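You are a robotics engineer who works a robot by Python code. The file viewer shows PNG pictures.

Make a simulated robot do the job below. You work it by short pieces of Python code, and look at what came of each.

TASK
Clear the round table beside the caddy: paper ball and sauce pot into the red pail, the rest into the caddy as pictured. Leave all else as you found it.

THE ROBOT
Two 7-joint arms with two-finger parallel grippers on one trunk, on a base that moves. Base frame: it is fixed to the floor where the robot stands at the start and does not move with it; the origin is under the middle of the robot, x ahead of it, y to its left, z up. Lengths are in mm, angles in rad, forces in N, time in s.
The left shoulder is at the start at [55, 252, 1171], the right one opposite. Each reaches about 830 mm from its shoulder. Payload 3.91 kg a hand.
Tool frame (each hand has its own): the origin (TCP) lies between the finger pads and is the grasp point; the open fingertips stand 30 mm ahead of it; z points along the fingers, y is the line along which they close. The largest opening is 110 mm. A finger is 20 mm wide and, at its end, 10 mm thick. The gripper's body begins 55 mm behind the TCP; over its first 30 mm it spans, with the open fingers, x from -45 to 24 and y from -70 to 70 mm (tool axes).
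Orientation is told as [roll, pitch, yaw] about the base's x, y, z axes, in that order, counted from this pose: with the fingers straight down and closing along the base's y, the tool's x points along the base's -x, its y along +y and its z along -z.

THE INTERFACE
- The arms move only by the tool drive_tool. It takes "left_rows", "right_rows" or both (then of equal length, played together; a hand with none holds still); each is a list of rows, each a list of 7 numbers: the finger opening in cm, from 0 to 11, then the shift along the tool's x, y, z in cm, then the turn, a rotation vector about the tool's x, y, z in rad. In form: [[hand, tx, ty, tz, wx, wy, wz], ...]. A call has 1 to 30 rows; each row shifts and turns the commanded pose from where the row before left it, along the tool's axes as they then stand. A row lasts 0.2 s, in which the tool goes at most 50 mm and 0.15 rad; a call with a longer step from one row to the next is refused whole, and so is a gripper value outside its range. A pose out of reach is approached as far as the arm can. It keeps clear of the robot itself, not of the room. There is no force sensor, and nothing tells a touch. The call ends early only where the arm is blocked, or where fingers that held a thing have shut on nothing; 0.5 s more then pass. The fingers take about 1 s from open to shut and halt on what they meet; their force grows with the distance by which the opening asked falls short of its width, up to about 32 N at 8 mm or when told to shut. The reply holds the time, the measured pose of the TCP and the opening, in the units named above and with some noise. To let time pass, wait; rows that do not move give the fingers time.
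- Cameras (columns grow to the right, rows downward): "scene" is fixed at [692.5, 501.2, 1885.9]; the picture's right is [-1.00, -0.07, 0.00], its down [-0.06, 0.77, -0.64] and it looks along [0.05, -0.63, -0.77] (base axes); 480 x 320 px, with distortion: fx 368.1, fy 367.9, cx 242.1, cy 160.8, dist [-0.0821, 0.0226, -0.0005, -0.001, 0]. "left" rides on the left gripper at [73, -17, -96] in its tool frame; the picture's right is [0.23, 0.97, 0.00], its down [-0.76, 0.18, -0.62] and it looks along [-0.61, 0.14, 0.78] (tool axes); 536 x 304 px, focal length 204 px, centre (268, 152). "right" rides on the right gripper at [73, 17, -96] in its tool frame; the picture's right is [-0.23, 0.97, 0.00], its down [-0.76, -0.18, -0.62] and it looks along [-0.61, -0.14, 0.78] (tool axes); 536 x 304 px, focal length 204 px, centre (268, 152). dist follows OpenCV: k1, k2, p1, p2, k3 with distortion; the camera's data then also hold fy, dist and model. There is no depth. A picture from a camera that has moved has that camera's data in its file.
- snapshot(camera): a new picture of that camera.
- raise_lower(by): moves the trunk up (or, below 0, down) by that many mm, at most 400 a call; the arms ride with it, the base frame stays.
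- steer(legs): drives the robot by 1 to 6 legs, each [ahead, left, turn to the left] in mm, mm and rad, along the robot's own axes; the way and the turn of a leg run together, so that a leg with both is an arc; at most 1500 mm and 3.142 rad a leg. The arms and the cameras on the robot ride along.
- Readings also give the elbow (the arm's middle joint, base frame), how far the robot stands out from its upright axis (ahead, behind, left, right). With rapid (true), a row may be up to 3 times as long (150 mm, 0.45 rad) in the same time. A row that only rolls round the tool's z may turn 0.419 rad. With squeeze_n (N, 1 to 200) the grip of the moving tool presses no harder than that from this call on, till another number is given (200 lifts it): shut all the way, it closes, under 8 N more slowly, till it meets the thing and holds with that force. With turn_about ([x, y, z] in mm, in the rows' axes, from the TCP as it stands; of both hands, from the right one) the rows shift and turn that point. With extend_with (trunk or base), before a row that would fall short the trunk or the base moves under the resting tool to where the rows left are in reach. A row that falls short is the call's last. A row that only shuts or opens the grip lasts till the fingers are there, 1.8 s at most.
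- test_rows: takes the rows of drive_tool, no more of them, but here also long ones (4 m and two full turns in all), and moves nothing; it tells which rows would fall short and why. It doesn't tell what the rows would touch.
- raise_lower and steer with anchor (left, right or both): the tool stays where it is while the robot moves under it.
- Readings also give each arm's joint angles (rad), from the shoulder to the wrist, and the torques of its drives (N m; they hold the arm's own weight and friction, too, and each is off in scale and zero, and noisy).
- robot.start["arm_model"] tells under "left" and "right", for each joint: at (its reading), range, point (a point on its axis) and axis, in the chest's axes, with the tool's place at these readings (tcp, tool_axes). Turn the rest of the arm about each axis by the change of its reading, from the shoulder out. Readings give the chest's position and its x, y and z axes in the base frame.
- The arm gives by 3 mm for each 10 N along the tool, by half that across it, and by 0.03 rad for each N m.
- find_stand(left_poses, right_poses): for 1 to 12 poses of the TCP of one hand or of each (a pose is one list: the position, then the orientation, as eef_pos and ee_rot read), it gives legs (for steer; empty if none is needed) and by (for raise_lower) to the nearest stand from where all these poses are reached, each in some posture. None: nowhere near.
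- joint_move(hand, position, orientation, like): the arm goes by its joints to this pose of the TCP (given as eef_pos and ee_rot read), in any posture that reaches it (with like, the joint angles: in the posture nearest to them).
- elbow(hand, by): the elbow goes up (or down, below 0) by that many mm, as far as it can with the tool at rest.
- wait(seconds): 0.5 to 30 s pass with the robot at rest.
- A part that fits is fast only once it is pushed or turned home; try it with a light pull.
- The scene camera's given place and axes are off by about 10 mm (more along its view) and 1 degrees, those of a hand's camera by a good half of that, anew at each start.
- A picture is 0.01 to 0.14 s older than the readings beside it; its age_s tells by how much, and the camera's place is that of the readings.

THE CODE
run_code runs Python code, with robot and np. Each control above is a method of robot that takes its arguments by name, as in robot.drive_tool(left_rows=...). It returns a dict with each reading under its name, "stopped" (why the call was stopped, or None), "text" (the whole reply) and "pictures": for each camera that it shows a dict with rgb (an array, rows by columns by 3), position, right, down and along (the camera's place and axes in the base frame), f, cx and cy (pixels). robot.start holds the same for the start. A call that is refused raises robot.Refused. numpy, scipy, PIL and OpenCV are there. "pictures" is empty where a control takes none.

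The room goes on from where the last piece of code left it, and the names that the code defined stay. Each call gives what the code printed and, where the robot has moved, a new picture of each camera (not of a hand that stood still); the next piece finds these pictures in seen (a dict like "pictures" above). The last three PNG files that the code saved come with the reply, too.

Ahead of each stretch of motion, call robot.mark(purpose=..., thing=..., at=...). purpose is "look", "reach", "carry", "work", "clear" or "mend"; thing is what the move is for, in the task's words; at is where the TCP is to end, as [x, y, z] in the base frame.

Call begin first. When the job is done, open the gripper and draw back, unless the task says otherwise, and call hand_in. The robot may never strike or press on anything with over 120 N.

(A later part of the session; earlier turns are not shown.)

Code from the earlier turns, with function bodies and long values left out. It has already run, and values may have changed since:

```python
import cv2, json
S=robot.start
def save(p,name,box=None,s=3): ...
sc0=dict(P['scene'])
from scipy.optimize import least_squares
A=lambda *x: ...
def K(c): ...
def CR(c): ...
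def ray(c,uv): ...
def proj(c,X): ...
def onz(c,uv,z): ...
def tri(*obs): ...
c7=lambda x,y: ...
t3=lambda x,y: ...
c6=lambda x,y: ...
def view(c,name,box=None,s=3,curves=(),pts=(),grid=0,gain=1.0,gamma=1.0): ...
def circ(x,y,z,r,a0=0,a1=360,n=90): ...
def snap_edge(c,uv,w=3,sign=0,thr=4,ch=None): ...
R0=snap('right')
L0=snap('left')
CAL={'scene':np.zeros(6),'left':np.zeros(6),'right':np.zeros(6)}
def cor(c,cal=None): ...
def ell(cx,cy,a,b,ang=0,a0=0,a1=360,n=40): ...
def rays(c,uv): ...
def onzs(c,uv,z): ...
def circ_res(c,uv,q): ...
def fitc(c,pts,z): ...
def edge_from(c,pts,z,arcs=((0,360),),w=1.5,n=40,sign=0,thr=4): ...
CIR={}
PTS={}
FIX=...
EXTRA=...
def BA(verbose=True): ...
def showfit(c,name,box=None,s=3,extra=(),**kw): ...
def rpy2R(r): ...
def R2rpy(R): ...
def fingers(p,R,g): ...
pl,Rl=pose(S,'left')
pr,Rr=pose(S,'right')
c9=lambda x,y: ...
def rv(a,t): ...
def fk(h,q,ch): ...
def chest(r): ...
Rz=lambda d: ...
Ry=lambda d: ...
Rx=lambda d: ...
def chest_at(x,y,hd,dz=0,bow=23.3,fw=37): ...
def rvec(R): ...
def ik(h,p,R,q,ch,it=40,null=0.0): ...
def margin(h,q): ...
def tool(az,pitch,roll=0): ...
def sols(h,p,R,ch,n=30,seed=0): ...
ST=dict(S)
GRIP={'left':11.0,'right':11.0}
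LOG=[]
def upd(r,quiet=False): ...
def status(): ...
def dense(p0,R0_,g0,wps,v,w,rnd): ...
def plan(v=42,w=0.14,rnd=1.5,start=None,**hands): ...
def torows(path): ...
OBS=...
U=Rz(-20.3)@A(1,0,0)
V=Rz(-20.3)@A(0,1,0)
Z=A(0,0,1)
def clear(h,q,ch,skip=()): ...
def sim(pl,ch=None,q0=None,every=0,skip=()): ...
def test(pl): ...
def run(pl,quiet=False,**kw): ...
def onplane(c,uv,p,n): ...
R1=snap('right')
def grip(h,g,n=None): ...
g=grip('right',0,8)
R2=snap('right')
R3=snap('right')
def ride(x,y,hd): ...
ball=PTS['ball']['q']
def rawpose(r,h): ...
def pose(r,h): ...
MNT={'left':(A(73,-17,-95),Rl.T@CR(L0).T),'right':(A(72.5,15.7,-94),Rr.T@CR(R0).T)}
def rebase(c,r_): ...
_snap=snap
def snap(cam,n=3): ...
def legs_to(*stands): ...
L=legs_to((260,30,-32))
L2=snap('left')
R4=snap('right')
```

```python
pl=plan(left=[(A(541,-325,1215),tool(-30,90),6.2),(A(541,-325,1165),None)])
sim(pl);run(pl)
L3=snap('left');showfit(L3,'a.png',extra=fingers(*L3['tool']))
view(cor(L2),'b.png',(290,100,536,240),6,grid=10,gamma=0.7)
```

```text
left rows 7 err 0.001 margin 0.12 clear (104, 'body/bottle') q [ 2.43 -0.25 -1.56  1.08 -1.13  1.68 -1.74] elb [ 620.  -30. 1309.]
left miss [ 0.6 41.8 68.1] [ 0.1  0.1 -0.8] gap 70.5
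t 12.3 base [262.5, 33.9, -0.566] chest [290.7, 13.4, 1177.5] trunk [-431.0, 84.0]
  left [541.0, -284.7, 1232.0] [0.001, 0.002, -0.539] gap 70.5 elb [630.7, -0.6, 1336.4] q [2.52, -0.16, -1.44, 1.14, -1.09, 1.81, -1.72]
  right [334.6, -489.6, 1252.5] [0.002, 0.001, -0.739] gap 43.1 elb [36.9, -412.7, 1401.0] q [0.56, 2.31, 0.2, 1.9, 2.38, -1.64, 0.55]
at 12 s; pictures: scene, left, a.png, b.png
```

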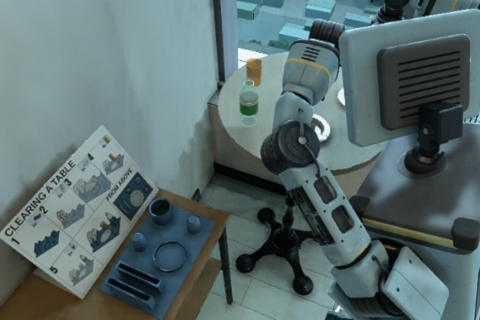

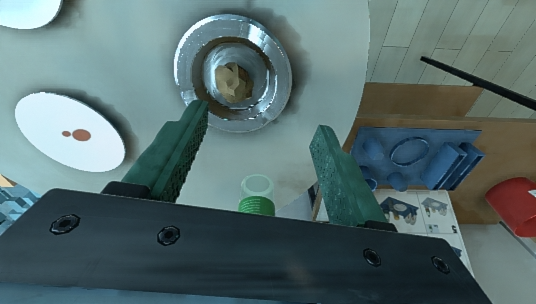

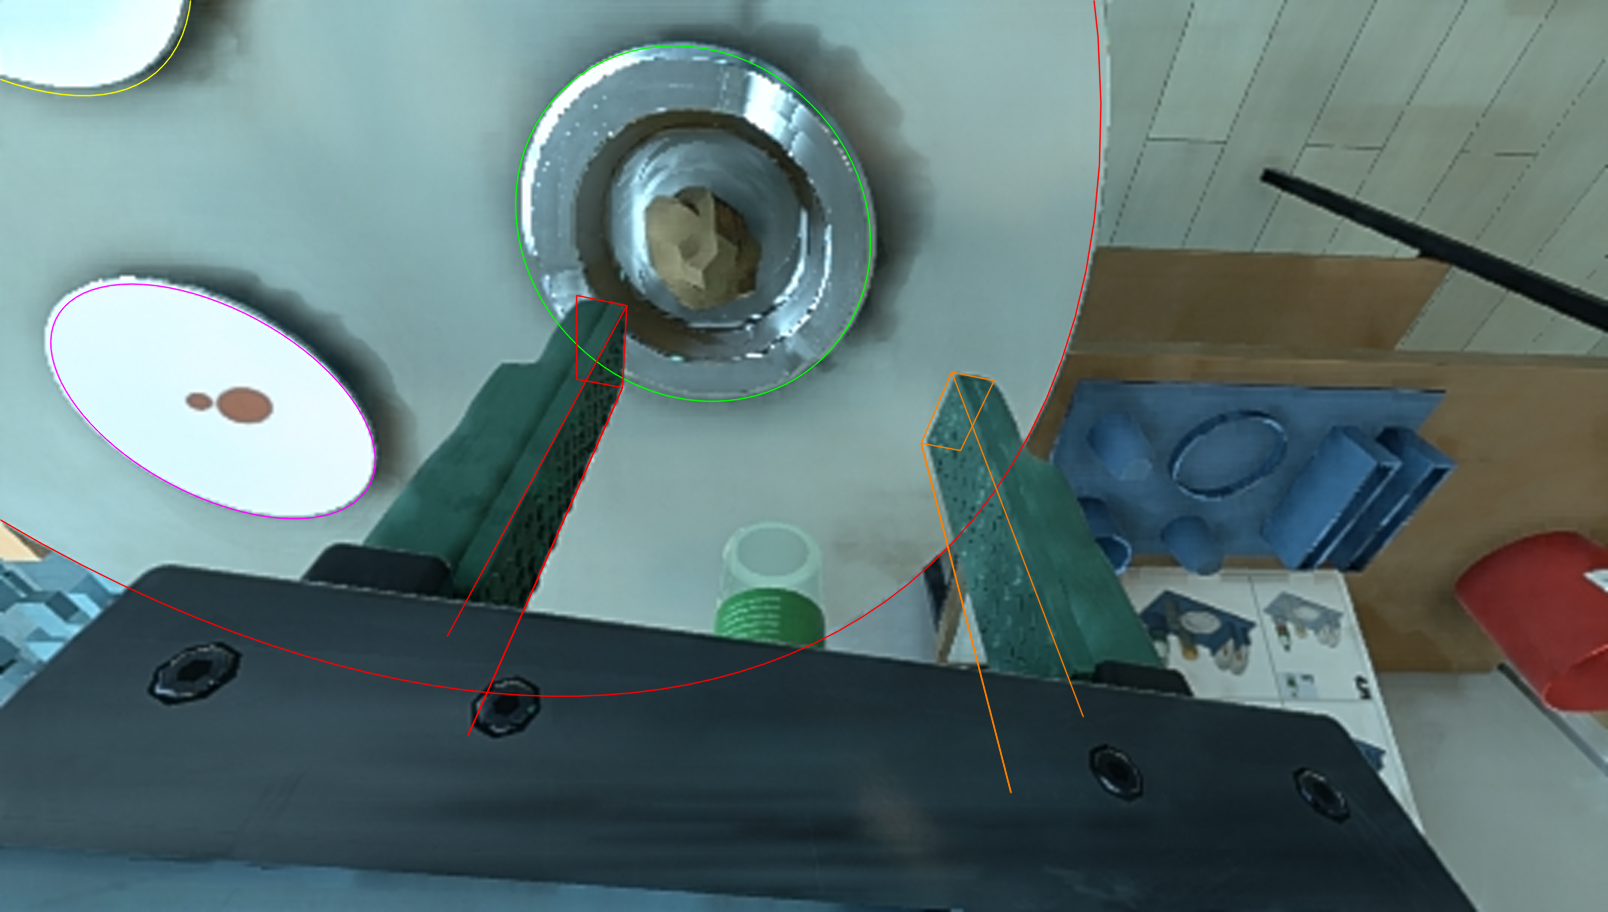

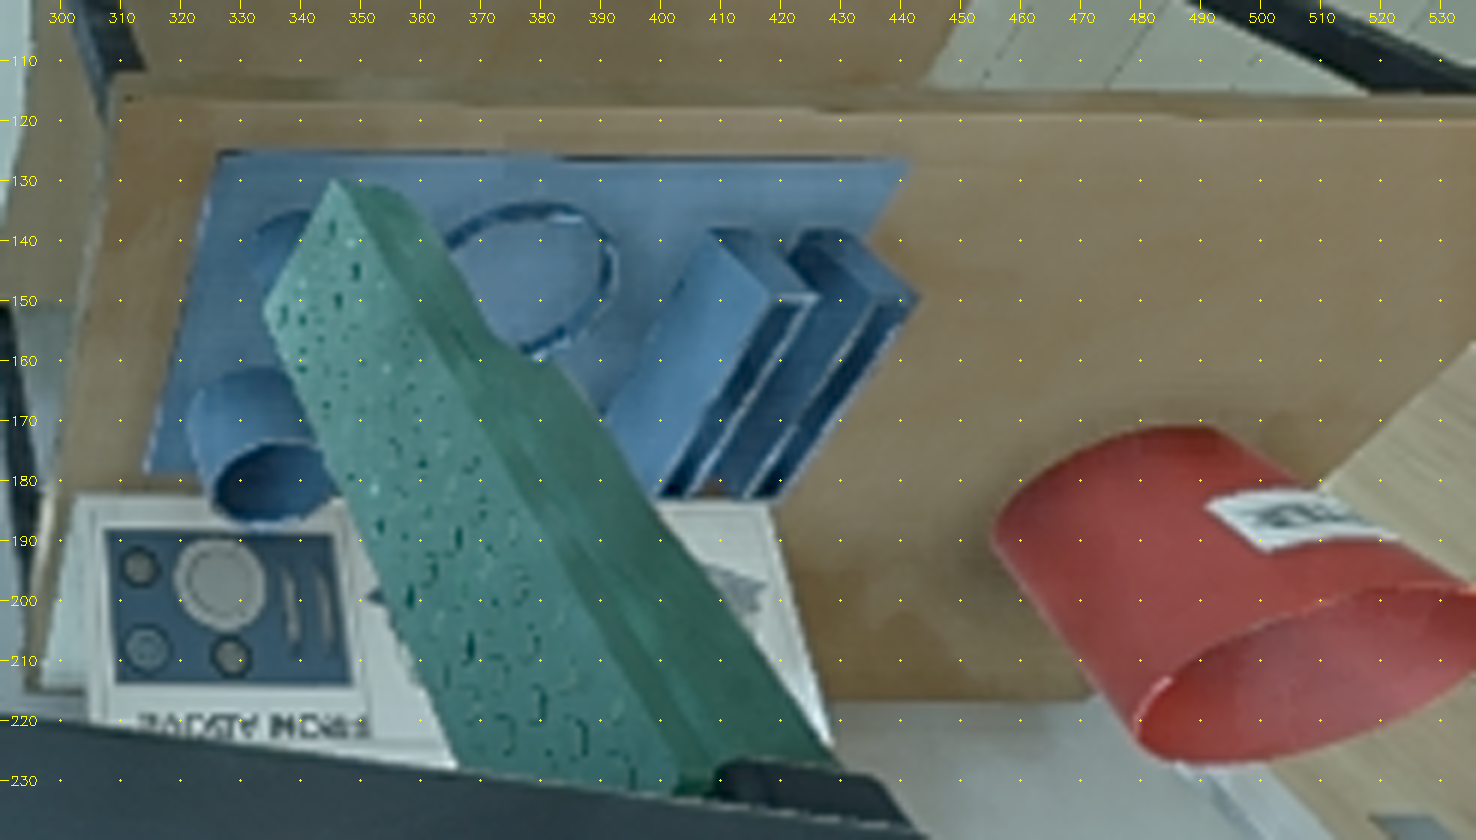

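```python
print(LOG[-1]['text'])
pl=plan(left=[(A(541,-325,1175),tool(-30,90),6.2),(A(541,-325,1108),None)])
test(pl)
for tilt in(10,20,30):
    Rt=rv(Rz(-15)@A(1,0,0),-np.radians(tilt))@tool(-15,90)
    print(tilt,Rt[:,2]);tip=A(541,-325,1079)
    pl=plan(left=[(tip-Rt[:,2]*90,Rt,6.2),(tip-Rt[:,2]*30,None)]);sim(pl);test(pl)
```

```text
time: 12.3
left_eef_pos: [541.0, -284.7, 1232.0]
left_ee_rot: [0.001, 0.002, -0.539]
left_finger_gap: 70.5
left_joint angles: [2.517, -0.164, -1.445, 1.145, -1.087, 1.806, -1.719]
left_joint torques: [15.5, 5.08, 7.14, -2.54, -0.16, -0.05, 0.14]
left_elbow: [630.7, -0.6, 1336.4]
left hand out of reach, approached as far as the arm can: row 4 (row 4: the arm would meet the robot's body; short by 17.0 mm and 0.0 rad)
right_eef_pos: [334.6, -489.6, 1252.5]
right_ee_rot: [0.002, 0.001, -0.739]
right_finger_gap: 43.1
right_joint angles: [0.564, 2.307, 0.197, 1.897, 2.384, -1.637, 0.552]
right_joint torques: [7.28, 8.98, 7.02, -6.66, -0.05, 0.06, 0.2]
right_elbow: [36.9, -412.7, 1401.0]
left joints allow a turn about the tool's z of: [0.175, -3.142]
trunk travel left (down, up): [-431.0, 84.0]
robot x, y, heading: [262.5, 33.9, -0.566]
stands out: [452.0, 280.0, 316.0, 573.0]
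chest position: [290.7, 13.4, 1177.5]
chest axes: [[0.778, -0.487, -0.3969], [0.5305, 0.8477, -0.0003], [0.3366, -0.2103, 0.9179]]
left hand would fall short: row 2, 3 (row 2: the arm would meet the robot's body; short by 35.0 mm and 0.0 rad; the last pose is in reach with the trunk moved by 50.0 mm; with extend_with the robot looks for a place from which the rows are in reach)
10 [-0.045 -0.168 -0.985]
left rows 6 err 0.001 margin 0.21 clear (79, 'cam/t1') q [ 2.34 -0.11 -1.61  1.38 -1.24  1.4  -1.36] elb [ 665.   -1. 1285.]
every row is in reach
20 [-0.089 -0.33  -0.94 ]
left rows 7 err 0.001 margin 0.21 clear (67, 'body/table') q [ 2.3   0.01 -1.58  1.56 -1.34  1.24 -1.28] elb [ 693.   26. 1275.]
every row is in reach
30 [-0.129 -0.483 -0.866]
left rows 8 err 0.001 margin 0.21 clear (50, 'body/table') q [ 2.25  0.11 -1.56  1.71 -1.48  1.08 -1.2 ] elb [ 716.   53. 1260.]
every row is in reach
at 12 s; pictures: scene
```

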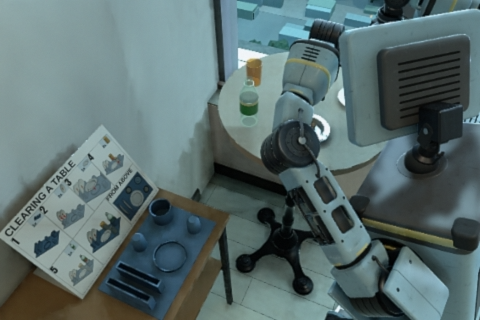

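```python
def test(pl,show=True):
    kw={}
    for h,p in pl.items():
        if len(p)>31: p=[p[i] for i in np.linspace(0,len(p)-1,31).round().astype(int)]
        kw[h+'_rows']=torows(p)
    r=robot.test_rows(**kw);ok='every row is in reach' in r['text'] and 'short' not in r['text']
    if show or not ok: print(r['text'])
    return ok
class Halt(Exception): pass
def run(pl,quiet=False,check=True,**kw):
    if check and not test(pl,False): raise Halt('not in reach; nothing moved')
    rows={h+'_rows':torows(p) for h,p in pl.items()};n=len(next(iter(rows.values())));k=int(np.ceil(n/30));m=int(np.ceil(n/k));bad=None
    for i in range(0,n,m):
        r=robot.drive_tool(**{a:b[i:i+m] for a,b in rows.items()},**kw);upd(r,True)
        for h in pl: GRIP[h]=rows[h+'_rows'][min(n,i+m)-1][0]
        bad=r.get('stopped') or [l for l in r['text'].split('\n') if 'out of reach' in l or 'short' in l or 'block' in l]
        if bad: break
    for h,p in pl.items():
        a,B=pose(ST,h);print(h,'miss',(a-p[-1][0]).round(1),np.degrees(rvec(B@p[-1][1].T)).round(1),'gap',ST[h+'_finger_gap'],'read-fk',(rawpose(ST,h)[0]-a).round(1))
    if not quiet or bad: status()
    if bad: raise Halt(str(bad))
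    return r
GRIP['left']=7.05
STAND={0:np.zeros(3),1:np.zeros(3)};CUR=[1]
for c in(L2,L3,R4):c['stand']=1
def cor(c,cal=None,stand=None):
    raw=c.get('raw',c);q=(cal or CAL)[raw['cam']];d=dict(raw);Rm=CR(raw)
    pos=raw['position']+Rm.T@q[:3];R2=Rm.T@cv2.Rodrigues(np.radians(q[3:]))[0]
    s=(stand or STAND).get(raw.get('stand',0),np.zeros(3));T=Rz(s[2]);o=A(600,-200,0)
    d['position']=o+T@(pos-o)+A(s[0],s[1],0);d['right'],d['down'],d['along']=(T@R2).T;d['raw']=raw
    return d
def local(c):
    return cor(c,None,{-1:0})
TFIX=[]
for c,L in((R0,[((171.5,121.5),(1,-1)),((185.7,145),(-1,-1)),((359.7,77.5),(1,1)),((358.7,110),(-1,1))]),(L0,[((175.8,95.5),(1,-1)),((176.5,125),(-1,-1)),((345.3,130.5),(1,1)),((334.7,152),(-1,1))]),
  (R1,[(t3(610,339),(1,-1)),(t3(646,415),(-1,-1)),(t3(957,259),(1,1))]),(R3,[((297.2,91.5),(1,1))]),(L3,[(t3(625,304),(1,-1)),(t3(957,374),(1,1)),(t3(927,444),(-1,1))])):
    for uv,sg in L:TFIX.append((c,uv,sg))
FIX=FIX[:4]
Lr=dict(L0);pl_,Rl_=pose(S,'left');pr_,Rr_=pose(S,'right');T=Rr_@Rl_.T;Lr['position']=pr_+T@(L0['position']-pl_)
for k in('right','down','along'):Lr[k]=T@L0[k]
for i in range(4):PTS['scr%d'%i]['obs'][0]=(Lr,PTS['scr%d'%i]['obs'][0][1])
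def BA(verbose=True,only=None):
    cams=list(CAL);cn=list(CIR);pn=list(PTS);sn=[k for k in STAND if k]
    x0=np.concatenate([CAL[k] for k in cams]+[CIR[k]['q'] for k in cn]+[PTS[k]['q'] for k in pn]+[STAND[k] for k in sn])
    def un(x):
        cal={k:x[6*i:6*i+6] for i,k in enumerate(cams)};o=18
        C={k:x[o+4*i:o+4*i+4] for i,k in enumerate(cn)};o+=4*len(cn)
        Pq={k:x[o+3*i:o+3*i+3] for i,k in enumerate(pn)};o+=3*len(pn)
        return cal,C,Pq,{k:x[o+3*i:o+3*i+3] for i,k in enumerate(sn)}
    def res(x,rep=False):
        cal,C,Pq,st=un(x);r=[];cache={}
        def cc(c):
            if id(c) not in cache: cache[id(c)]=cor(c,cal,st)
            return cache[id(c)]
        r.append(cal['scene']/A(7,7,15,.8,.8,.8))
        for k in('left','right'): r.append(cal[k]/A(5,5,12,.5,.5,.5))
        for k in sn: r.append(st[k]/A(4,4,.4))
        for k in cn:
            rr=[]
            for c,uv in CIR[k]['obs']:
                e=circ_res(cc(c),uv,C[k]); r.append(e/0.4*min(1,np.sqrt(10/len(uv)))*CIR[k].get('w',1)); rr.append(round(float(np.sqrt(np.mean(e**2))),2))
            if rep and (not only or k in only): print(k,C[k].round(1),rr)
        for k in pn:
            rr=[]
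            for c,uv in PTS[k]['obs']:
                e=proj(cc(c),Pq[k])[0]-uv; r.append(e/0.45*PTS[k].get('w',1)); rr.append(round(float(np.linalg.norm(e)),1))
            if 'z' in PTS[k]: r.append([(Pq[k][2]-PTS[k]['z'])/3])
            if rep and (not only or k in only): print(k,Pq[k].round(1),rr)
        rr=[]
        for c,X,uv in FIX:
            e=proj(cc(c),X)[0]-uv; r.append(e/0.7);rr.append(np.round(e,1).tolist())
        for c,uv,sg in TFIX:
            p,R,g=c['tool'];e=proj(cor(c,cal,{-1:0}),p+R@A(10*sg[0],g/2*sg[1],30))[0]-uv;r.append(e/1.0);rr.append(np.round(e,1).tolist())
        if rep and not only: print('fix',rr)
        for f in EXTRA: r.append(f(C,Pq))
        return np.concatenate(r)
    f=least_squares(res,x0,loss='soft_l1',f_scale=1.5,x_scale='jac',max_nfev=15)
    cal,C,Pq,st=un(f.x);CAL.update(cal);STAND.update(st)
    for k in cn: CIR[k]['q']=C[k]
    for k in pn: PTS[k]['q']=Pq[k]
    if verbose:
        res(f.x,True);print({k:v.round(2).tolist() for k,v in CAL.items()},{k:v.round(2).tolist() for k,v in STAND.items()})
def T3(*a): return np.array(a,float).reshape(-1,2)/3
def addc(k,c,uv,q=None,refine=0):
    if k not in CIR: CIR[k]=dict(q=np.array(q,float),obs=[])
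    if refine:
        cc=cor(c);qq=fitc(cc,uv,CIR[k]['q'][2]);X=onzs(cc,uv,qq[2]);out=[]
        for x,u in zip(X,uv):
            t=np.cross(Z,x-qq[:3]);t/=np.linalg.norm(t);d=proj(cc,x+t)[0]-u;d/=np.linalg.norm(d)
            e=snap_edge(c,u+np.arange(-2,3)[:,None]*d,refine)
            out.append(e.mean(0) if len(e)>2 else u)
        uv=np.array(out)
    CIR[k]['obs']=[o for o in CIR[k]['obs'] if o[0] is not c]+[(c,uv)]
def addp(k,c,uv,q=None,**kw):
    if k not in PTS: PTS[k]=dict(q=np.array(q,float),obs=[],**kw)
    PTS[k]['obs']=[o for o in PTS[k]['obs'] if o[0] is not c]+[(c,np.array(uv,float).ravel())]
addc('pB',L2,T3(18,350,80,302,180,326,270,392,50,420,130,476),refine=1.5)
addc('pB',L3,T3(45,340,130,277,280,320,376,450,290,517,130,465),refine=1.5)
addc('pA',L2,T3(96,8,110,70,85,135,20,153),refine=1.5);addc('pA',L3,T3(183,8,150,66,80,87,10,76),refine=1.5)
addc('pA',R4,T3(785,6,730,75,711,170,724,250,1005,10,1051,130,1020,245,980,295),refine=1.5)
addc('pB',R4,T3(1060,414,1120,425,1156,478,1135,532,917,510),refine=1.5)
addc('pA',R2,np.array([[735,8],[724,80],[750,185],[820,247],[900,261],[1000,248],[1064,223]])/2,refine=1.5)
addc('dish',L2,T3(391,210,420,140,500,110,610,147,680,235,690,300,655,372,580,396))
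addc('dish',L3,T3(516,200,560,92,680,43,790,78,860,165,873,250,830,350,710,401,545,300))
addc('dish',R4,T3(1428,3,1370,90,1345,185,1375,258,1450,276,1540,258,1600,230))
addc('table',L2,T3(824,5,868,130,886,280,862,440,800,550,720,611),refine=1.2)
addc('table',L3,T3(1099,8,1103,130,1089,280,1040,412,920,572,850,626),refine=1.2)
addc('table',R4,T3(552,8,531,150,540,290,570,400),refine=1.2)
c5=lambda *a:np.array(a,float).reshape(-1,2)/5+A(280,10)
addc('table',R3,np.r_[c5(860,10,950,170,984,380,955,600,880,760,800,868),[[133,3],[105,50],[95,100],[103,160],[125,212]]],refine=1.5)
addp('stA',R4,T3(875,164));addp('stA2',R4,T3(875,218));addp('stB',L2,T3(189,406));addp('stB',L3,T3(244,405));addp('stA2',R2,(493.2,26.7))
addp('ball',L2,T3(543,271));addp('ball',L3,T3(702,247))
l6=lambda *a:np.array(a,float).reshape(-1,2)/6+A(290,100)
addp('cadFR',L2,l6(218,154));addp('cadFR',L3,T3(1081,381));addp('ringc',L3,T3(1229,455));addp('stc',L2,l6(118,97))
addp('leg2',L0,T3(958,402),(1062,542,0),z=0,w=.5);addp('leg2',L2,T3(1222,173));addp('leg2',L3,T3(1268,176))
addc('t1',R3,c5(380,158,470,190,508,280,460,410,380,478,295,497,163,370,200,250,280,182),(368,-345,1147,28))
addc('t1',sc0,np.array([c7(1040,480),c7(1100,440),c7(1175,492),c7(1112,532)]))
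BA()
lc=cor(L2);zs=PTS['stc']['q'][2]
print('pail base',fitc(lc,l6(992,530,1030,472,1100,438,1170,426,1215,430),zs))
for h in(130,150,170):print(fitc(lc,l6(1137,735,1210,763,1350,732,1465,667,1420,585,1300,603,1200,655),zs+h))
view(cor(L3),'a.png',(160,5,305,145),8,grid=10,gamma=0.8,curves=[circ(*PTS['ball']['q'],20)])
```

```text
table [ 536.5 -463.5 1067.4  300.1] [0.49, 0.66, 0.51, 0.65, 0.5, 0.59, 0.49, 5.27]
pA [ 366.5 -478.2 1080.    65.2] [0.18, 0.18, 0.34, 0.98, 0.7, 0.61, 0.93]
pB [ 545.2 -565.8 1079.8   65.4] [0.17, 0.33, 0.28, 1.61, 0.34]
dish [ 543.2 -320.3 1085.2   67.2] [0.41, 0.65, 0.85, 0.42, 0.42, 0.56]
pot [ 333.4 -596.1 1096.9   22.3] [0.26, 0.11, 0.21]
t1 [ 370.5 -337.9 1152.4   29.1] [0.27, 0.2]
stA [ 362.5 -474.4 1072.3] [0.4, 0.1, 0.1]
stB [ 546.9 -560.7 1072.2] [0.2, 0.3, 0.6, 0.9]
ball [ 541.1 -319.9 1088.2] [0.4, 1.3, 0.5, 0.3, 2.0]
cadFR [ 820.5 -107.8  851.3] [0.5, 0.7, 0.8, 0.5]
ringc [945.4  21.2 857.9] [0.7, 0.9, 0.8]
stc [ 780.6 -148.8  844.1] [0.4, 1.2, 0.8]
foot1 [ 434.  -254.3   -4.3] [0.2, 0.2]
foot2 [ 745.  -362.    -4.2] [0.1, 0.1]
leg [ 808.1 -141.7   -1. ] [0.6, 0.8]
scr0 [ 277.5 -488.9 1325.9] [0.2, 0.2]
scr1 [ 277.4 -468.1 1326.1] [0.2, 0.1]
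scr2 [ 277.8 -417.6 1325.7] [0.4, 0.2]
scr3 [ 277.5 -397.1 1325.7] [0.3, 0.2]
stA2 [ 375.  -490.3 1072.7] [0.5, 0.2, 1.2, 0.4, 0.3]
leg2 [1061.3  548.8    0.1] [0.8, 0.4, 0.2]
fix [[-0.6, -0.3], [0.5, -0.2], [0.4, 0.2], [0.1, -0.3], [-1.2, -1.5], [0.5, 0.7], [-0.4, -0.9], [-0.5, 0.4], [0.4, -0.3], [1.1, -1.1], [1.1, -0.7], [-0.7, 0.8], [-0.2, -0.6], [1.1, 1.1], [-1.4, -0.2], [-1.5, -0.3], [1.5, 0.7], [-0.3, -0.5], [-0.6, 0.0]]
{'scene': [3.83, -2.07, 2.69, 0.73, 0.02, 1.12], 'left': [2.91, -0.85, 9.45, 0.79, 0.07, 0.24], 'right': [6.21, 2.55, 21.88, 0.05, -0.83, 0.33]} {0: [0.0, 0.0, 0.0], 1: [1.08, 1.4, 0.09]}
pail base [1245.239  364.958  844.137   61.823]
[1246.712  366.471  974.137   76.487]
[1207.369  338.762  994.137   72.56 ]
[1168.027  311.054 1014.137   68.634]
at 12 s; pictures: a.png
```

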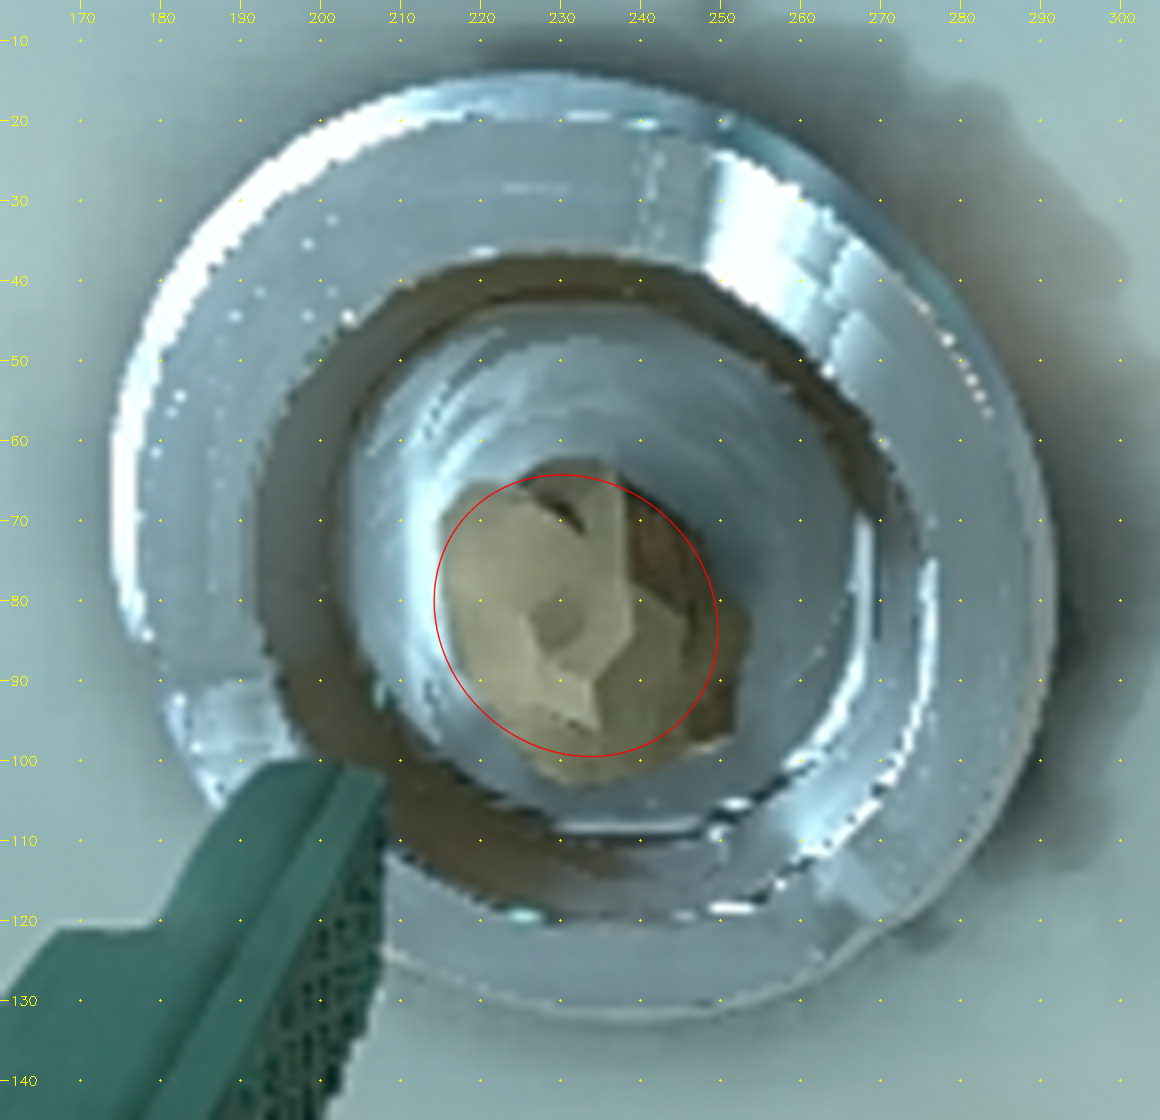

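```python
CIR['table']['obs']=[o for o in CIR['table']['obs'] if o[0] is not R3]
addc('table',R3,c5(860,10,950,170,984,380,955,600,880,760,800,868),refine=1.5)
b=A(541,-321,1088.5);Rt=tool(-65,74);z=Rt[:,2]
pl=plan(v=30,left=[(b-z*85,Rt,5.8),(b-z*20,None,None,0.7)]);sim(pl);run(pl,True)
g=grip('left',0,6)
L4=snap('left');view(cor(L4),'a.png')
if 25<g<48:
    robot.mark(purpose='carry',thing='paper ball',at=[1246,366,960])
    pl=plan(v=38,left=[(b-z*20+Z*60,None),(A(690,-90,1220),tool(-35,80))]);sim(pl);run(pl)
    L5=snap('left');view(cor(L5),'b.png')
```

```text
left rows 10 err 0.000 margin 0.21 clear (68, 'body/t1') q [ 2.34 -0.1  -1.57  1.52 -1.45  1.41 -2.08] elb [ 667.    1. 1285.]
left miss [ 1.6 -3.   1.7] [ 0.  -0.   0.2] gap 59.6 read-fk [-0.9 -0.2 -1.7]
left gap 46.2 pos [539.4, -319.3, 1107.8]
left rows 11 err 0.001 margin 0.26 clear (68, 'body/t1') q [ 2.51  0.58 -1.48  1.86 -1.2   1.75 -1.87] elb [ 739.  216. 1323.]
left miss [-1.1  2.6 -2.8] [-0.1  0.2  0.1] gap 41.9 read-fk [-0.7 -0.1  1.1]
t 18.7 base [262.5, 33.8, -0.566] chest [290.8, 11.6, 1177.4] trunk [-431.0, 84.0]
  left [688.2, -87.5, 1218.3] [-0.002, -0.173, -0.609] gap 41.9 elb [739.1, 217.8, 1320.0] q [2.5, 0.59, -1.47, 1.86, -1.2, 1.75, -1.87]
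  right [334.7, -490.8, 1251.9] [0.003, 0.003, -0.739] gap 43.1 elb [39.4, -411.6, 1400.6] q [0.56, 2.31, 0.2, 1.9, 2.38, -1.64, 0.55]
at 19 s; pictures: scene, left, a.png, b.png
```

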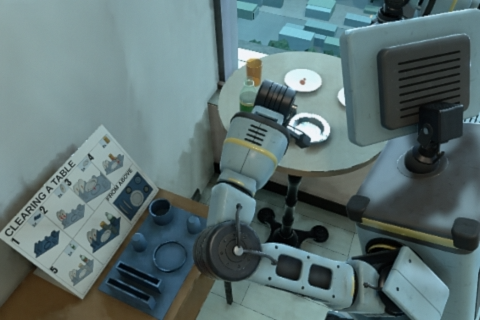

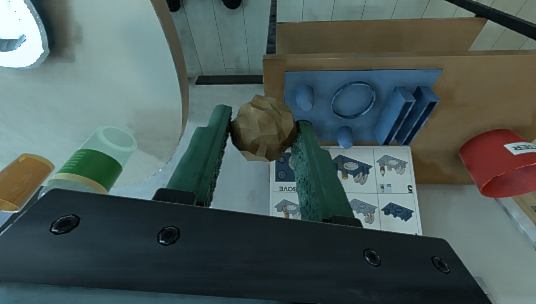

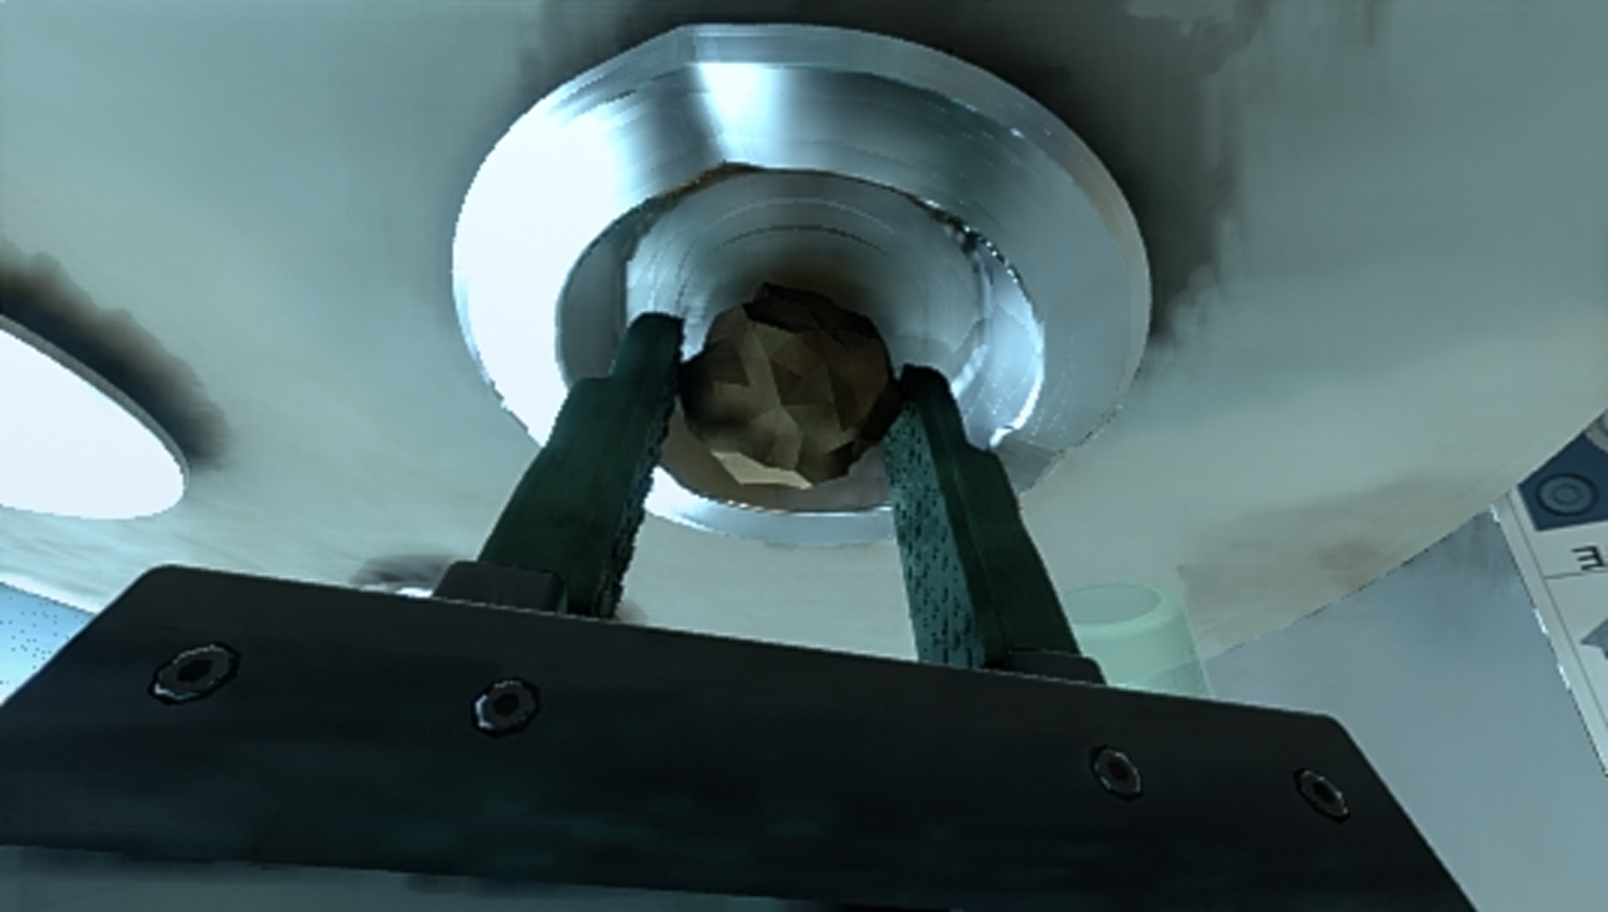

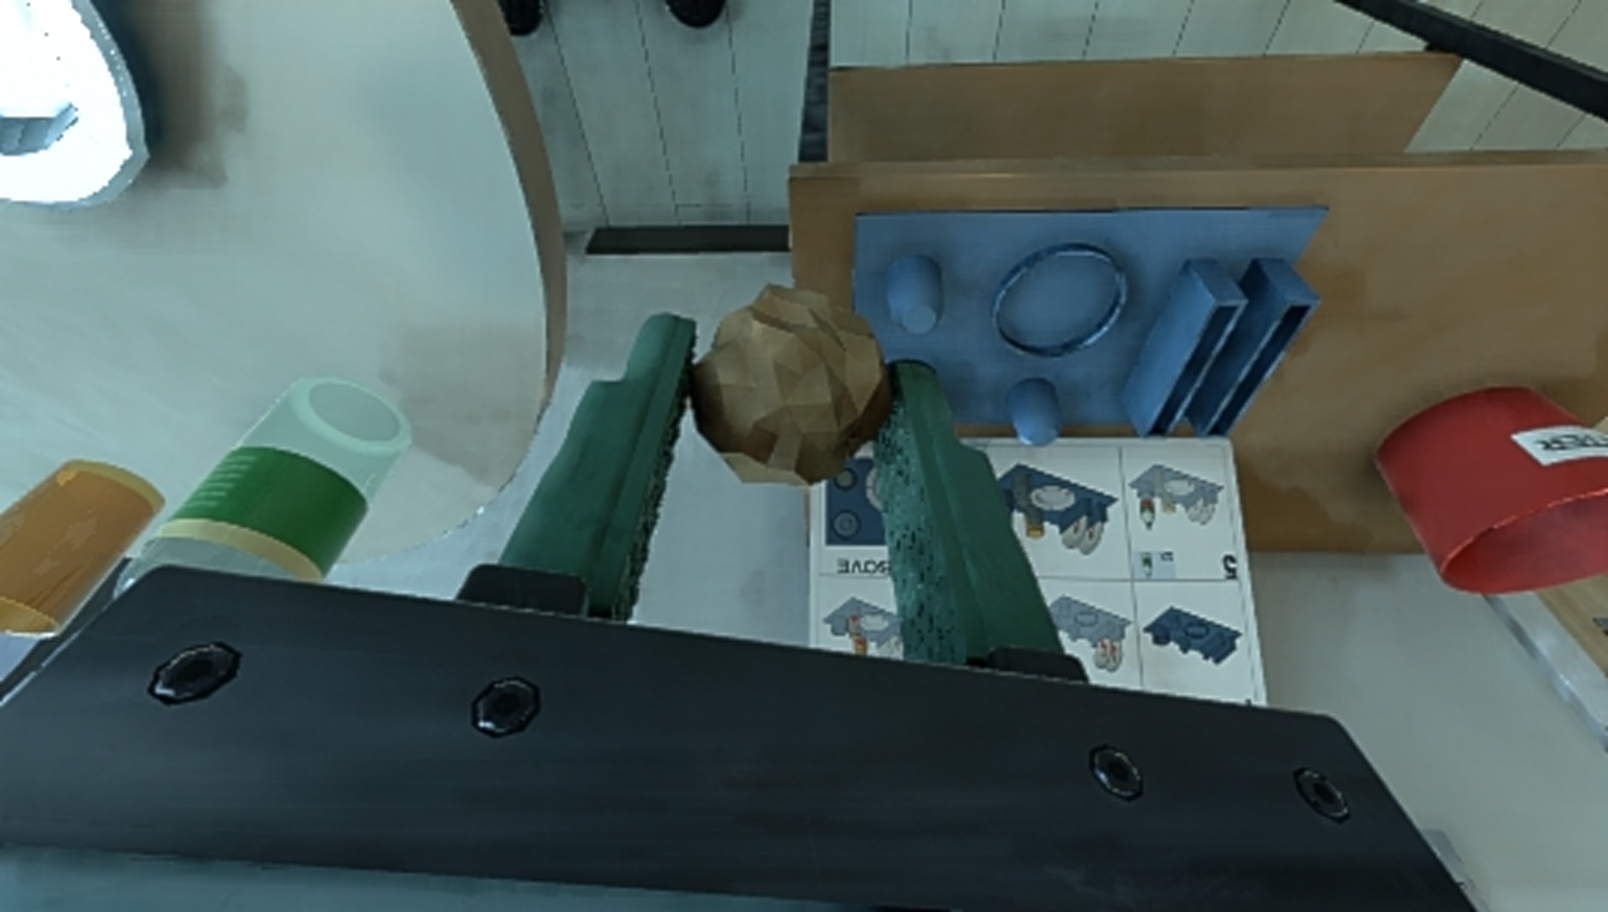

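```python
addc('pailtop',L2,l6(1137,735,1210,763,1350,732,1465,667,1420,585,1300,603,1200,655),(1246,366,974,76))
addc('pailtop',L5,T3(1439,572,1480,592,1550,586,1600,569,1600,492,1530,504,1470,535))
addc('pailbot',L2,l6(992,530,1030,472,1100,438,1170,426,1215,430),(1246,366,845,62))
addc('pailbot',L5,T3(1376,458,1400,423,1450,396,1505,387))
addp('cadFR',L5,T3(857,215));addp('ringc',L5,T3(1060,302));addp('stc',L5,T3(790,179))
addp('cadFL',L5,T3(1329,209),(937,207,851));addp('cadFL',L3,T3(1447,392));addp('cadFL',L2,l6(914,160))
EXTRA.append(lambda C,Pq:[(C['pailtop'][0]-C['pailbot'][0])/.5,(C['pailtop'][1]-C['pailbot'][1])/.5,(C['pailbot'][2]-Pq['stc'][2])/1,(Pq['cadFL'][2]-Pq['cadFR'][2])/.3])
BA(only=['pailtop','pailbot','cadFR','cadFL','stc','ringc','table'])
pail=CIR['pailtop']['q'][:3].copy()
OBS['pail']=(pail[0],pail[1],77,846,pail[2])
def sim(pl,ch=None,q0=None,every=0,skip=(),quiet=False):
    res={}
    for h,path in pl.items():
        q=np.array((q0 or {}).get(h,ST[h+'_joint angles']));c=ch or chest(ST);mm=9;cl=(1e9,'');me=0;q2=9
        for i,(p,R,g) in enumerate(path):
            q,e=ik(h,p,R,q,c,null=0.25);mm=min(mm,margin(h,q));k=clear(h,q,c,skip);cl=min(cl,k);me=max(me,e);q2=min(q2,q[1])
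            if every and i%every==0: print('   ',i,p.round(),q.round(2),fk(h,q,c)[2][3].round(),k,round(e,3))
        if not quiet: print(h,'rows',len(path)-1,'err %.3f margin %.2f q2min %.2f'%(me,mm,q2),'clear',cl,'q',q.round(2),'elb',fk(h,q,c)[2][3].round())
        res[h]=q;res[h+'_info']=(me,mm,q2,cl)
    return res
for d,l in[(560,0),(580,20),(600,40)]:
    s=pail-U*d+V*l;start,ch=ride(s[0],s[1],-20);print(s,[start[h][0].round() for h in start])
    sim(plan(start=start,left=[(pail+Z*100,tool(-30,85)),(pail-Z*35,None)],right=[(pail+Z*100,tool(0,90)),(pail-Z*45,None)]),ch)
print(robot.find_stand(left_poses=[[*(pail+Z*100),*R2rpy(tool(-30,85))],[*(pail-Z*35),*R2rpy(tool(-30,85))]],right_poses=[[*(pail+Z*100),0,0,0],[*(pail-Z*45),0,0,0]])['text'])
```

```text
table [ 536.2 -463.3 1067.7  300. ] [0.48, 0.66, 0.56, 0.66, 0.55, 0.65, 0.48, 0.49]
pailtop [1247.   364.5  975.4   77.1] [0.33, 0.67]
pailbot [1246.9  364.7  844.7   61.2] [0.36, 0.22]
cadFR [ 820.5 -108.4  852.3] [0.7, 0.7, 0.8, 0.4, 0.2]
ringc [945.7  21.2 858.3] [0.7, 0.7, 0.4, 0.2]
stc [ 780.8 -147.7  844.7] [0.1, 1.2, 0.8, 0.6]
cadFL [936.3 206.8 852.3] [0.5, 0.3, 0.5]
{'scene': [2.53, -2.45, 2.87, 0.72, 0.09, 1.15], 'left': [2.98, -1.2, 8.95, 0.72, 0.1, 0.21], 'right': [6.09, 2.38, 21.67, 0.02, -0.8, 0.34]} {0: [0.0, 0.0, 0.0], 1: [1.58, 1.04, -0.05]}
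[721.82  558.8   975.417] [array([1164.,  532., 1217.]), array([ 906.,   62., 1251.])]
left rows 17 err 0.001 margin 0.26 q2min 0.12 clear (18, 'body/pail') q [ 2.01  0.12 -1.75  1.26 -1.56  1.36 -2.18] elb [1174.  672. 1176.]
right rows 17 err 0.849 margin 0.03 q2min 2.28 clear (26, 'body/pail') q [-1.12  2.54  1.36  1.81  1.52 -1.18  0.93] elb [ 905.   46. 1175.]
[710.001 584.496 975.417] [array([1152.,  558., 1217.]), array([ 894.,   88., 1251.])]
left rows 17 err 0.000 margin 0.26 q2min 0.02 clear (18, 'body/pail') q [ 2.    0.02 -1.74  1.09 -1.54  1.37 -2.26] elb [1151.  668. 1171.]
right rows 17 err 0.812 margin 0.03 q2min 2.28 clear (25, 'body/pail') q [-1.12  2.54  1.36  1.75  1.54 -1.2   0.87] elb [ 893.   72. 1175.]
[698.181 610.193 975.417] [array([1141.,  584., 1217.]), array([ 882.,  113., 1251.])]
left rows 17 err 0.000 margin 0.26 q2min -0.10 clear (18, 'body/pail') q [ 1.98 -0.09 -1.73  0.87 -1.53  1.39 -2.36] elb [1122.  659. 1164.]
right rows 17 err 0.778 margin 0.03 q2min 2.28 clear (31, 'body/pail') q [-1.12  2.54  1.4   1.68  1.57 -1.21  0.73] elb [ 881.   98. 1176.]
legs: [[225.0, 600.0, 0.0], [0.0, 0.0, 0.524]]
by: 0.0
at 19 s; pictures: scene
```

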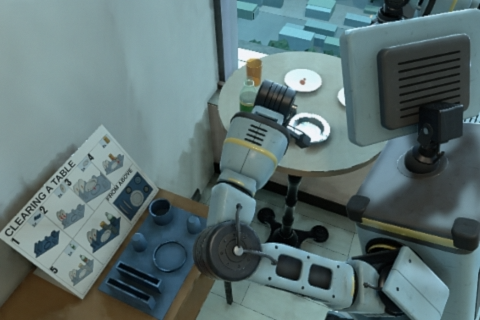

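```python
def back(st,p,R):
    bx,by,bh=ST['robot x, y, heading'];T=Rz(np.degrees(bh)-st[2]);return A(bx,by,0)+T@(p-A(st[0],st[1],0)),T@R
def test_at(st,**hands):
    return test(plan(**{h:[back(st,w[0],w[1]) for w in wp] for h,wp in hands.items()}))
for d,l,hd in[(560,0,-20),(560,50,-20),(540,30,-15)]:
    s=pail-U*d+V*l;st=(s[0],s[1],hd);print(st)
    test_at(st,left=[(pail+Z*100,tool(-20,85)),(pail-Z*35,tool(-20,85))])
    test_at(st,right=[(pail+Z*150,tool(0,90)),(pail-Z*45,tool(0,90))])
```

```text
(np.float64(721.819619400859), np.float64(558.7999010893807), -20)
every row is in reach
right hand would fall short: row 9, 10, 11, 12, 13 (row 9: joint 2 at its end (1 is at the shoulder); short by 37.0 mm and 0.035 rad; another posture of the arm reaches the last pose; with extend_with the robot looks for a place from which the rows are in reach)
(np.float64(739.1664019795218), np.float64(605.6943478199755), -20)
every row is in reach
right hand would fall short: row 9, 10, 11, 12 (row 9: joint 2 at its end (1 is at the shoulder); short by 33.0 mm and 0.035 rad; another posture of the arm reaches the last pose; with extend_with the robot looks for a place from which the rows are in reach)
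(np.float64(750.9854676402946), np.float64(579.9978560962725), -15)
every row is in reach
right hand would fall short: row 9, 10, 11 (row 9: joint 2 at its end (1 is at the shoulder); short by 31.0 mm and 0.035 rad; another posture of the arm reaches the last pose; with extend_with the robot looks for a place from which the rows are in reach)
at 19 s; pictures: scene
```

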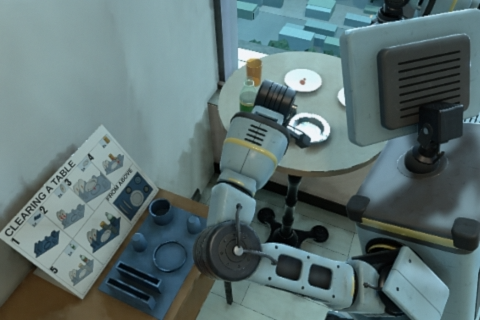

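```python
def jsim(h,q0,q1,ch,n=21,show=False):
    out=[];p0,R0_,_,_=fk(h,q0,ch);p1=fk(h,q1,ch)[0];cl=(1e9,'');dev=0;tl=0;zmin=1e9
    for s in np.linspace(0,1,n):
        q=q0+(q1-q0)*s;p,R,pts,_=fk(h,q,ch);t=np.degrees(np.arccos(np.clip((R@R0_.T)[2,2],-1,1)));k=clear(h,q,ch);cl=min(cl,k)
        u=np.clip((p-p0)@(p1-p0)/((p1-p0)@(p1-p0)),0,1);dev=max(dev,np.linalg.norm(p-p0-u*(p1-p0)));tl=max(tl,t);zmin=min(zmin,p[2])
        if show:print(round(s,2),p.round(),pts[3].round(),round(t),k)
    return round(tl),round(dev),round(zmin),cl
s=pail-U*560+V*30;st=(s[0],s[1],-20);start,ch=ride(*st);q0=np.array(ST['right_joint angles'])
for tgt in(pail+Z*130,pail+Z*200-V*250-U*60):
    print(tgt)
    seenq=[]
    for q1_,q3 in[(0.8,-0.4),(1.1,-0.8),(1.4,-1.1),(1.7,-1.3),(2.0,-1.6),(2.3,-1.9)]:
        q,e=ik('right',tgt,tool(-10,90),[q1_,0.3,q3,1.2,1.8,-1.5,0.3],ch,100)
        print(q.round(2),round(e,3),jsim('right',q0,q,ch))
```

```text
[1247.037  364.516 1105.417]
[ 1.97  0.11 -1.12  1.18  1.38 -1.98  0.86] 0.0 (33, 215, 1037, (92, 'body/card'))
[ 1.98  0.12 -1.15  1.18  1.41 -1.96  0.87] 0.0 (34, 213, 1038, (93, 'body/card'))
[ 2.06  0.15 -1.29  1.18  1.54 -1.87  0.88] 0.0 (36, 207, 1043, (95, 'body/card'))
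[ 2.14  0.16 -1.43  1.18  1.65 -1.79  0.87] 0.0 (39, 200, 1048, (98, 'body/card'))
[ 2.25  0.17 -1.62  1.18  1.82 -1.67  0.85] 0.0 (43, 191, 1053, (99, 'body/card'))
[ 2.36  0.15 -1.81  1.18  1.98 -1.56  0.82] 0.0 (47, 183, 1058, (101, 'body/card'))
[1104.03   150.86  1175.417]
[ 2.25  0.82 -1.36  1.62  1.79 -1.97  0.69] 0.0 (26, 139, 1120, (135, 'upper/table'))
[ 2.24  0.82 -1.34  1.62  1.78 -1.97  0.7 ] 0.0 (26, 139, 1120, (135, 'upper/table'))
[ 2.23  0.82 -1.34  1.62  1.78 -1.98  0.7 ] 0.0 (26, 139, 1120, (135, 'upper/table'))
[ 2.23  0.82 -1.34  1.62  1.78 -1.98  0.7 ] 0.0 (26, 139, 1120, (135, 'upper/table'))
[ 2.39  0.83 -1.57  1.62  1.87 -1.86  0.66] 0.0 (29, 138, 1118, (137, 'upper/table'))
[ 2.59  0.82 -1.86  1.62  1.99 -1.72  0.61] 0.001 (34, 136, 1114, (138, 'upper/table'))
at 19 s; pictures: none, as the robot has not moved
```

```python
def rel(x,y,z):
    bx,by,bh=ST['robot x, y, heading'];return A(bx,by,0)+Rz(np.degrees(bh))@A(x,y,z)
def hd(): return np.degrees(ST['robot x, y, heading'][2])
for via in[(340,-403,1120),(330,-450,1100),(280,-450,1120),(300,-520,1100)]:
    print(via);test(plan(right=[(rel(*via),None),(rel(560,-20,1070),tool(hd()+10,90)),(rel(560,-20,930),None)]))
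for x,y in[(540,-200),(500,-170),(470,-150),(500,-220)]:
    print(x,y);test(plan(right=[(rel(x,y,1080),tool(hd()+10,90)),(rel(x,y,930),None)]))
    for pt in(70,55):
        Rt=tool(hd()-55,pt);test(plan(left=[(rel(x,y,960)-Rt[:,2]*100,Rt),(rel(x,y,960),None)]))
```

```text
(340, -403, 1120)
right hand would fall short: row 12, 13, 14, 15 (row 12: joint 2 at its end (1 is at the shoulder); short by 26.0 mm and 0.017 rad; another posture of the arm reaches the last pose; with extend_with the robot looks for a place from which the rows are in reach)
(330, -450, 1100)
right hand would fall short: row 14, 15, 16, 17, 21 (row 14: joint 2 at its end (1 is at the shoulder); short by 28.0 mm and 0.017 rad; another posture of the arm reaches the last pose; with extend_with the robot looks for a place from which the rows are in reach)
(280, -450, 1120)
every row is in reach
(300, -520, 1100)
right hand would fall short: row 16, 17, 18, 19, 20 (row 16: joint 2 at its end (1 is at the shoulder); short by 17.0 mm and 0.017 rad; another posture of the arm reaches the last pose; with extend_with the robot looks for a place from which the rows are in reach)
540 -200
every row is in reach
every row is in reach
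every row is in reach
500 -170
every row is in reach
every row is in reach
every row is in reach
470 -150
every row is in reach
every row is in reach
every row is in reach
500 -220
every row is in reach
left hand would fall short: row 13 (row 13: the arm would meet the robot's body; short by 6.0 mm and 0.0 rad; no clear posture reaches the last pose from here; it does with the base 100.0 mm ahead and 0.0 to the left; it does with the tool turned by [-0.175, -0.175, 0.07] rad about the base axes; with extend_with the robot looks for a place from which the rows are in reach)
every row is in reach
at 19 s; pictures: scene
```

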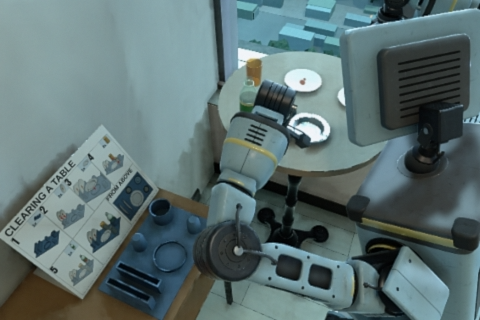

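```python
s=pail-Rz(-5)@A(515,-185,0);st=(s[0],s[1],-5);print(st,ride(*st)[0])
Rt=tool(-55,70)
ok=test_at(st,left=[(pail+Z*100,Rt),(pail-Z*30,Rt)]) and test_at(st,right=[(pail+Z*110,tool(0,90)),(pail-Z*48,tool(0,90))])
L=legs_to(st);print(L)
# path of the pot past the bottle
x,y,th=ST['robot x, y, heading'];pr=Rz(-hd())@(pose(ST,'right')[0]-A(x,y,0));dm=1e9
for i in range(100):
    d=Rz(np.degrees(th))@A(L[0][0],L[0][1],0)/100;x+=d[0];y+=d[1];th+=L[0][2]/100
    dm=min(dm,np.linalg.norm((A(x,y,0)+Rz(np.degrees(th))@pr)[:2]-A(726,-360)))
print('pot to bottle',dm)
if ok and dm>140:
    upd(robot.steer(legs=L));STAND[2]=np.zeros(3);CUR[0]=2
    _snap2=snap
    def snap(cam,n=3):
        c=_snap2(cam,n)
        if cam!='scene':c['stand']=CUR[0]
        return c
    L6=snap('left');R5=snap('right');showfit(L6,'a.png');showfit(R5,'b.png')
```

```text
(np.float64(750.1209656745893), np.float64(593.6971628703742), -5) {'left': (array([1184.41 ,  682.571, 1217.238]), array([[-0.977,  0.129,  0.17 ],
       [ 0.127,  0.992, -0.025],
       [-0.172, -0.003, -0.985]]), 0.0), 'right': (array([1056.387,  161.302, 1251.131]), array([[-0.966,  0.258,  0.001],
       [ 0.258,  0.966,  0.004],
       [-0.   ,  0.004, -1.   ]]), 0.0)}
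every row is in reach
every row is in reach
[[284.9059330903526, 693.3525782882457, 0.47873353740028346]]
pot to bottle 108.63032305096745
at 19 s; pictures: scene
```

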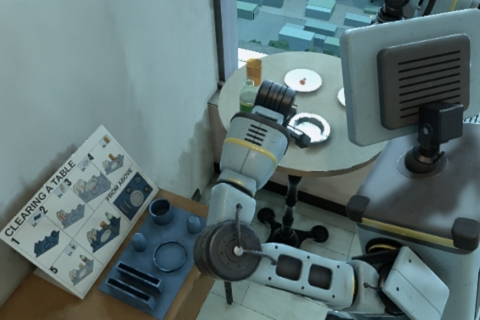

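```python
upd(robot.steer(legs=L));STAND[2]=np.zeros(3);CUR[0]=2
_snap2=snap
def snap(cam,n=3):
    c=_snap2(cam,n)
    if cam!='scene':c['stand']=CUR[0]
    return c
L6=snap('left');R5=snap('right');showfit(L6,'a.png');showfit(R5,'b.png')
```

```text
t 25.2 base [746.9, 585.6, -0.1] chest [782.2, 581.2, 1178.3] trunk [-431.0, 84.0]
  left [1183.2, 670.4, 1219.5] [-0.003, -0.172, -0.148] gap 41.9 elb [1093.8, 968.5, 1323.9] q [2.5, 0.59, -1.47, 1.86, -1.2, 1.75, -1.87]
  right [1046.3, 151.7, 1251.7] [0.005, -0.001, -0.277] gap 43.1 elb [745.7, 90.2, 1401.1] q [0.56, 2.31, 0.2, 1.9, 2.38, -1.64, 0.55]
at 25 s; pictures: scene, right, left, a.png, b.png
```

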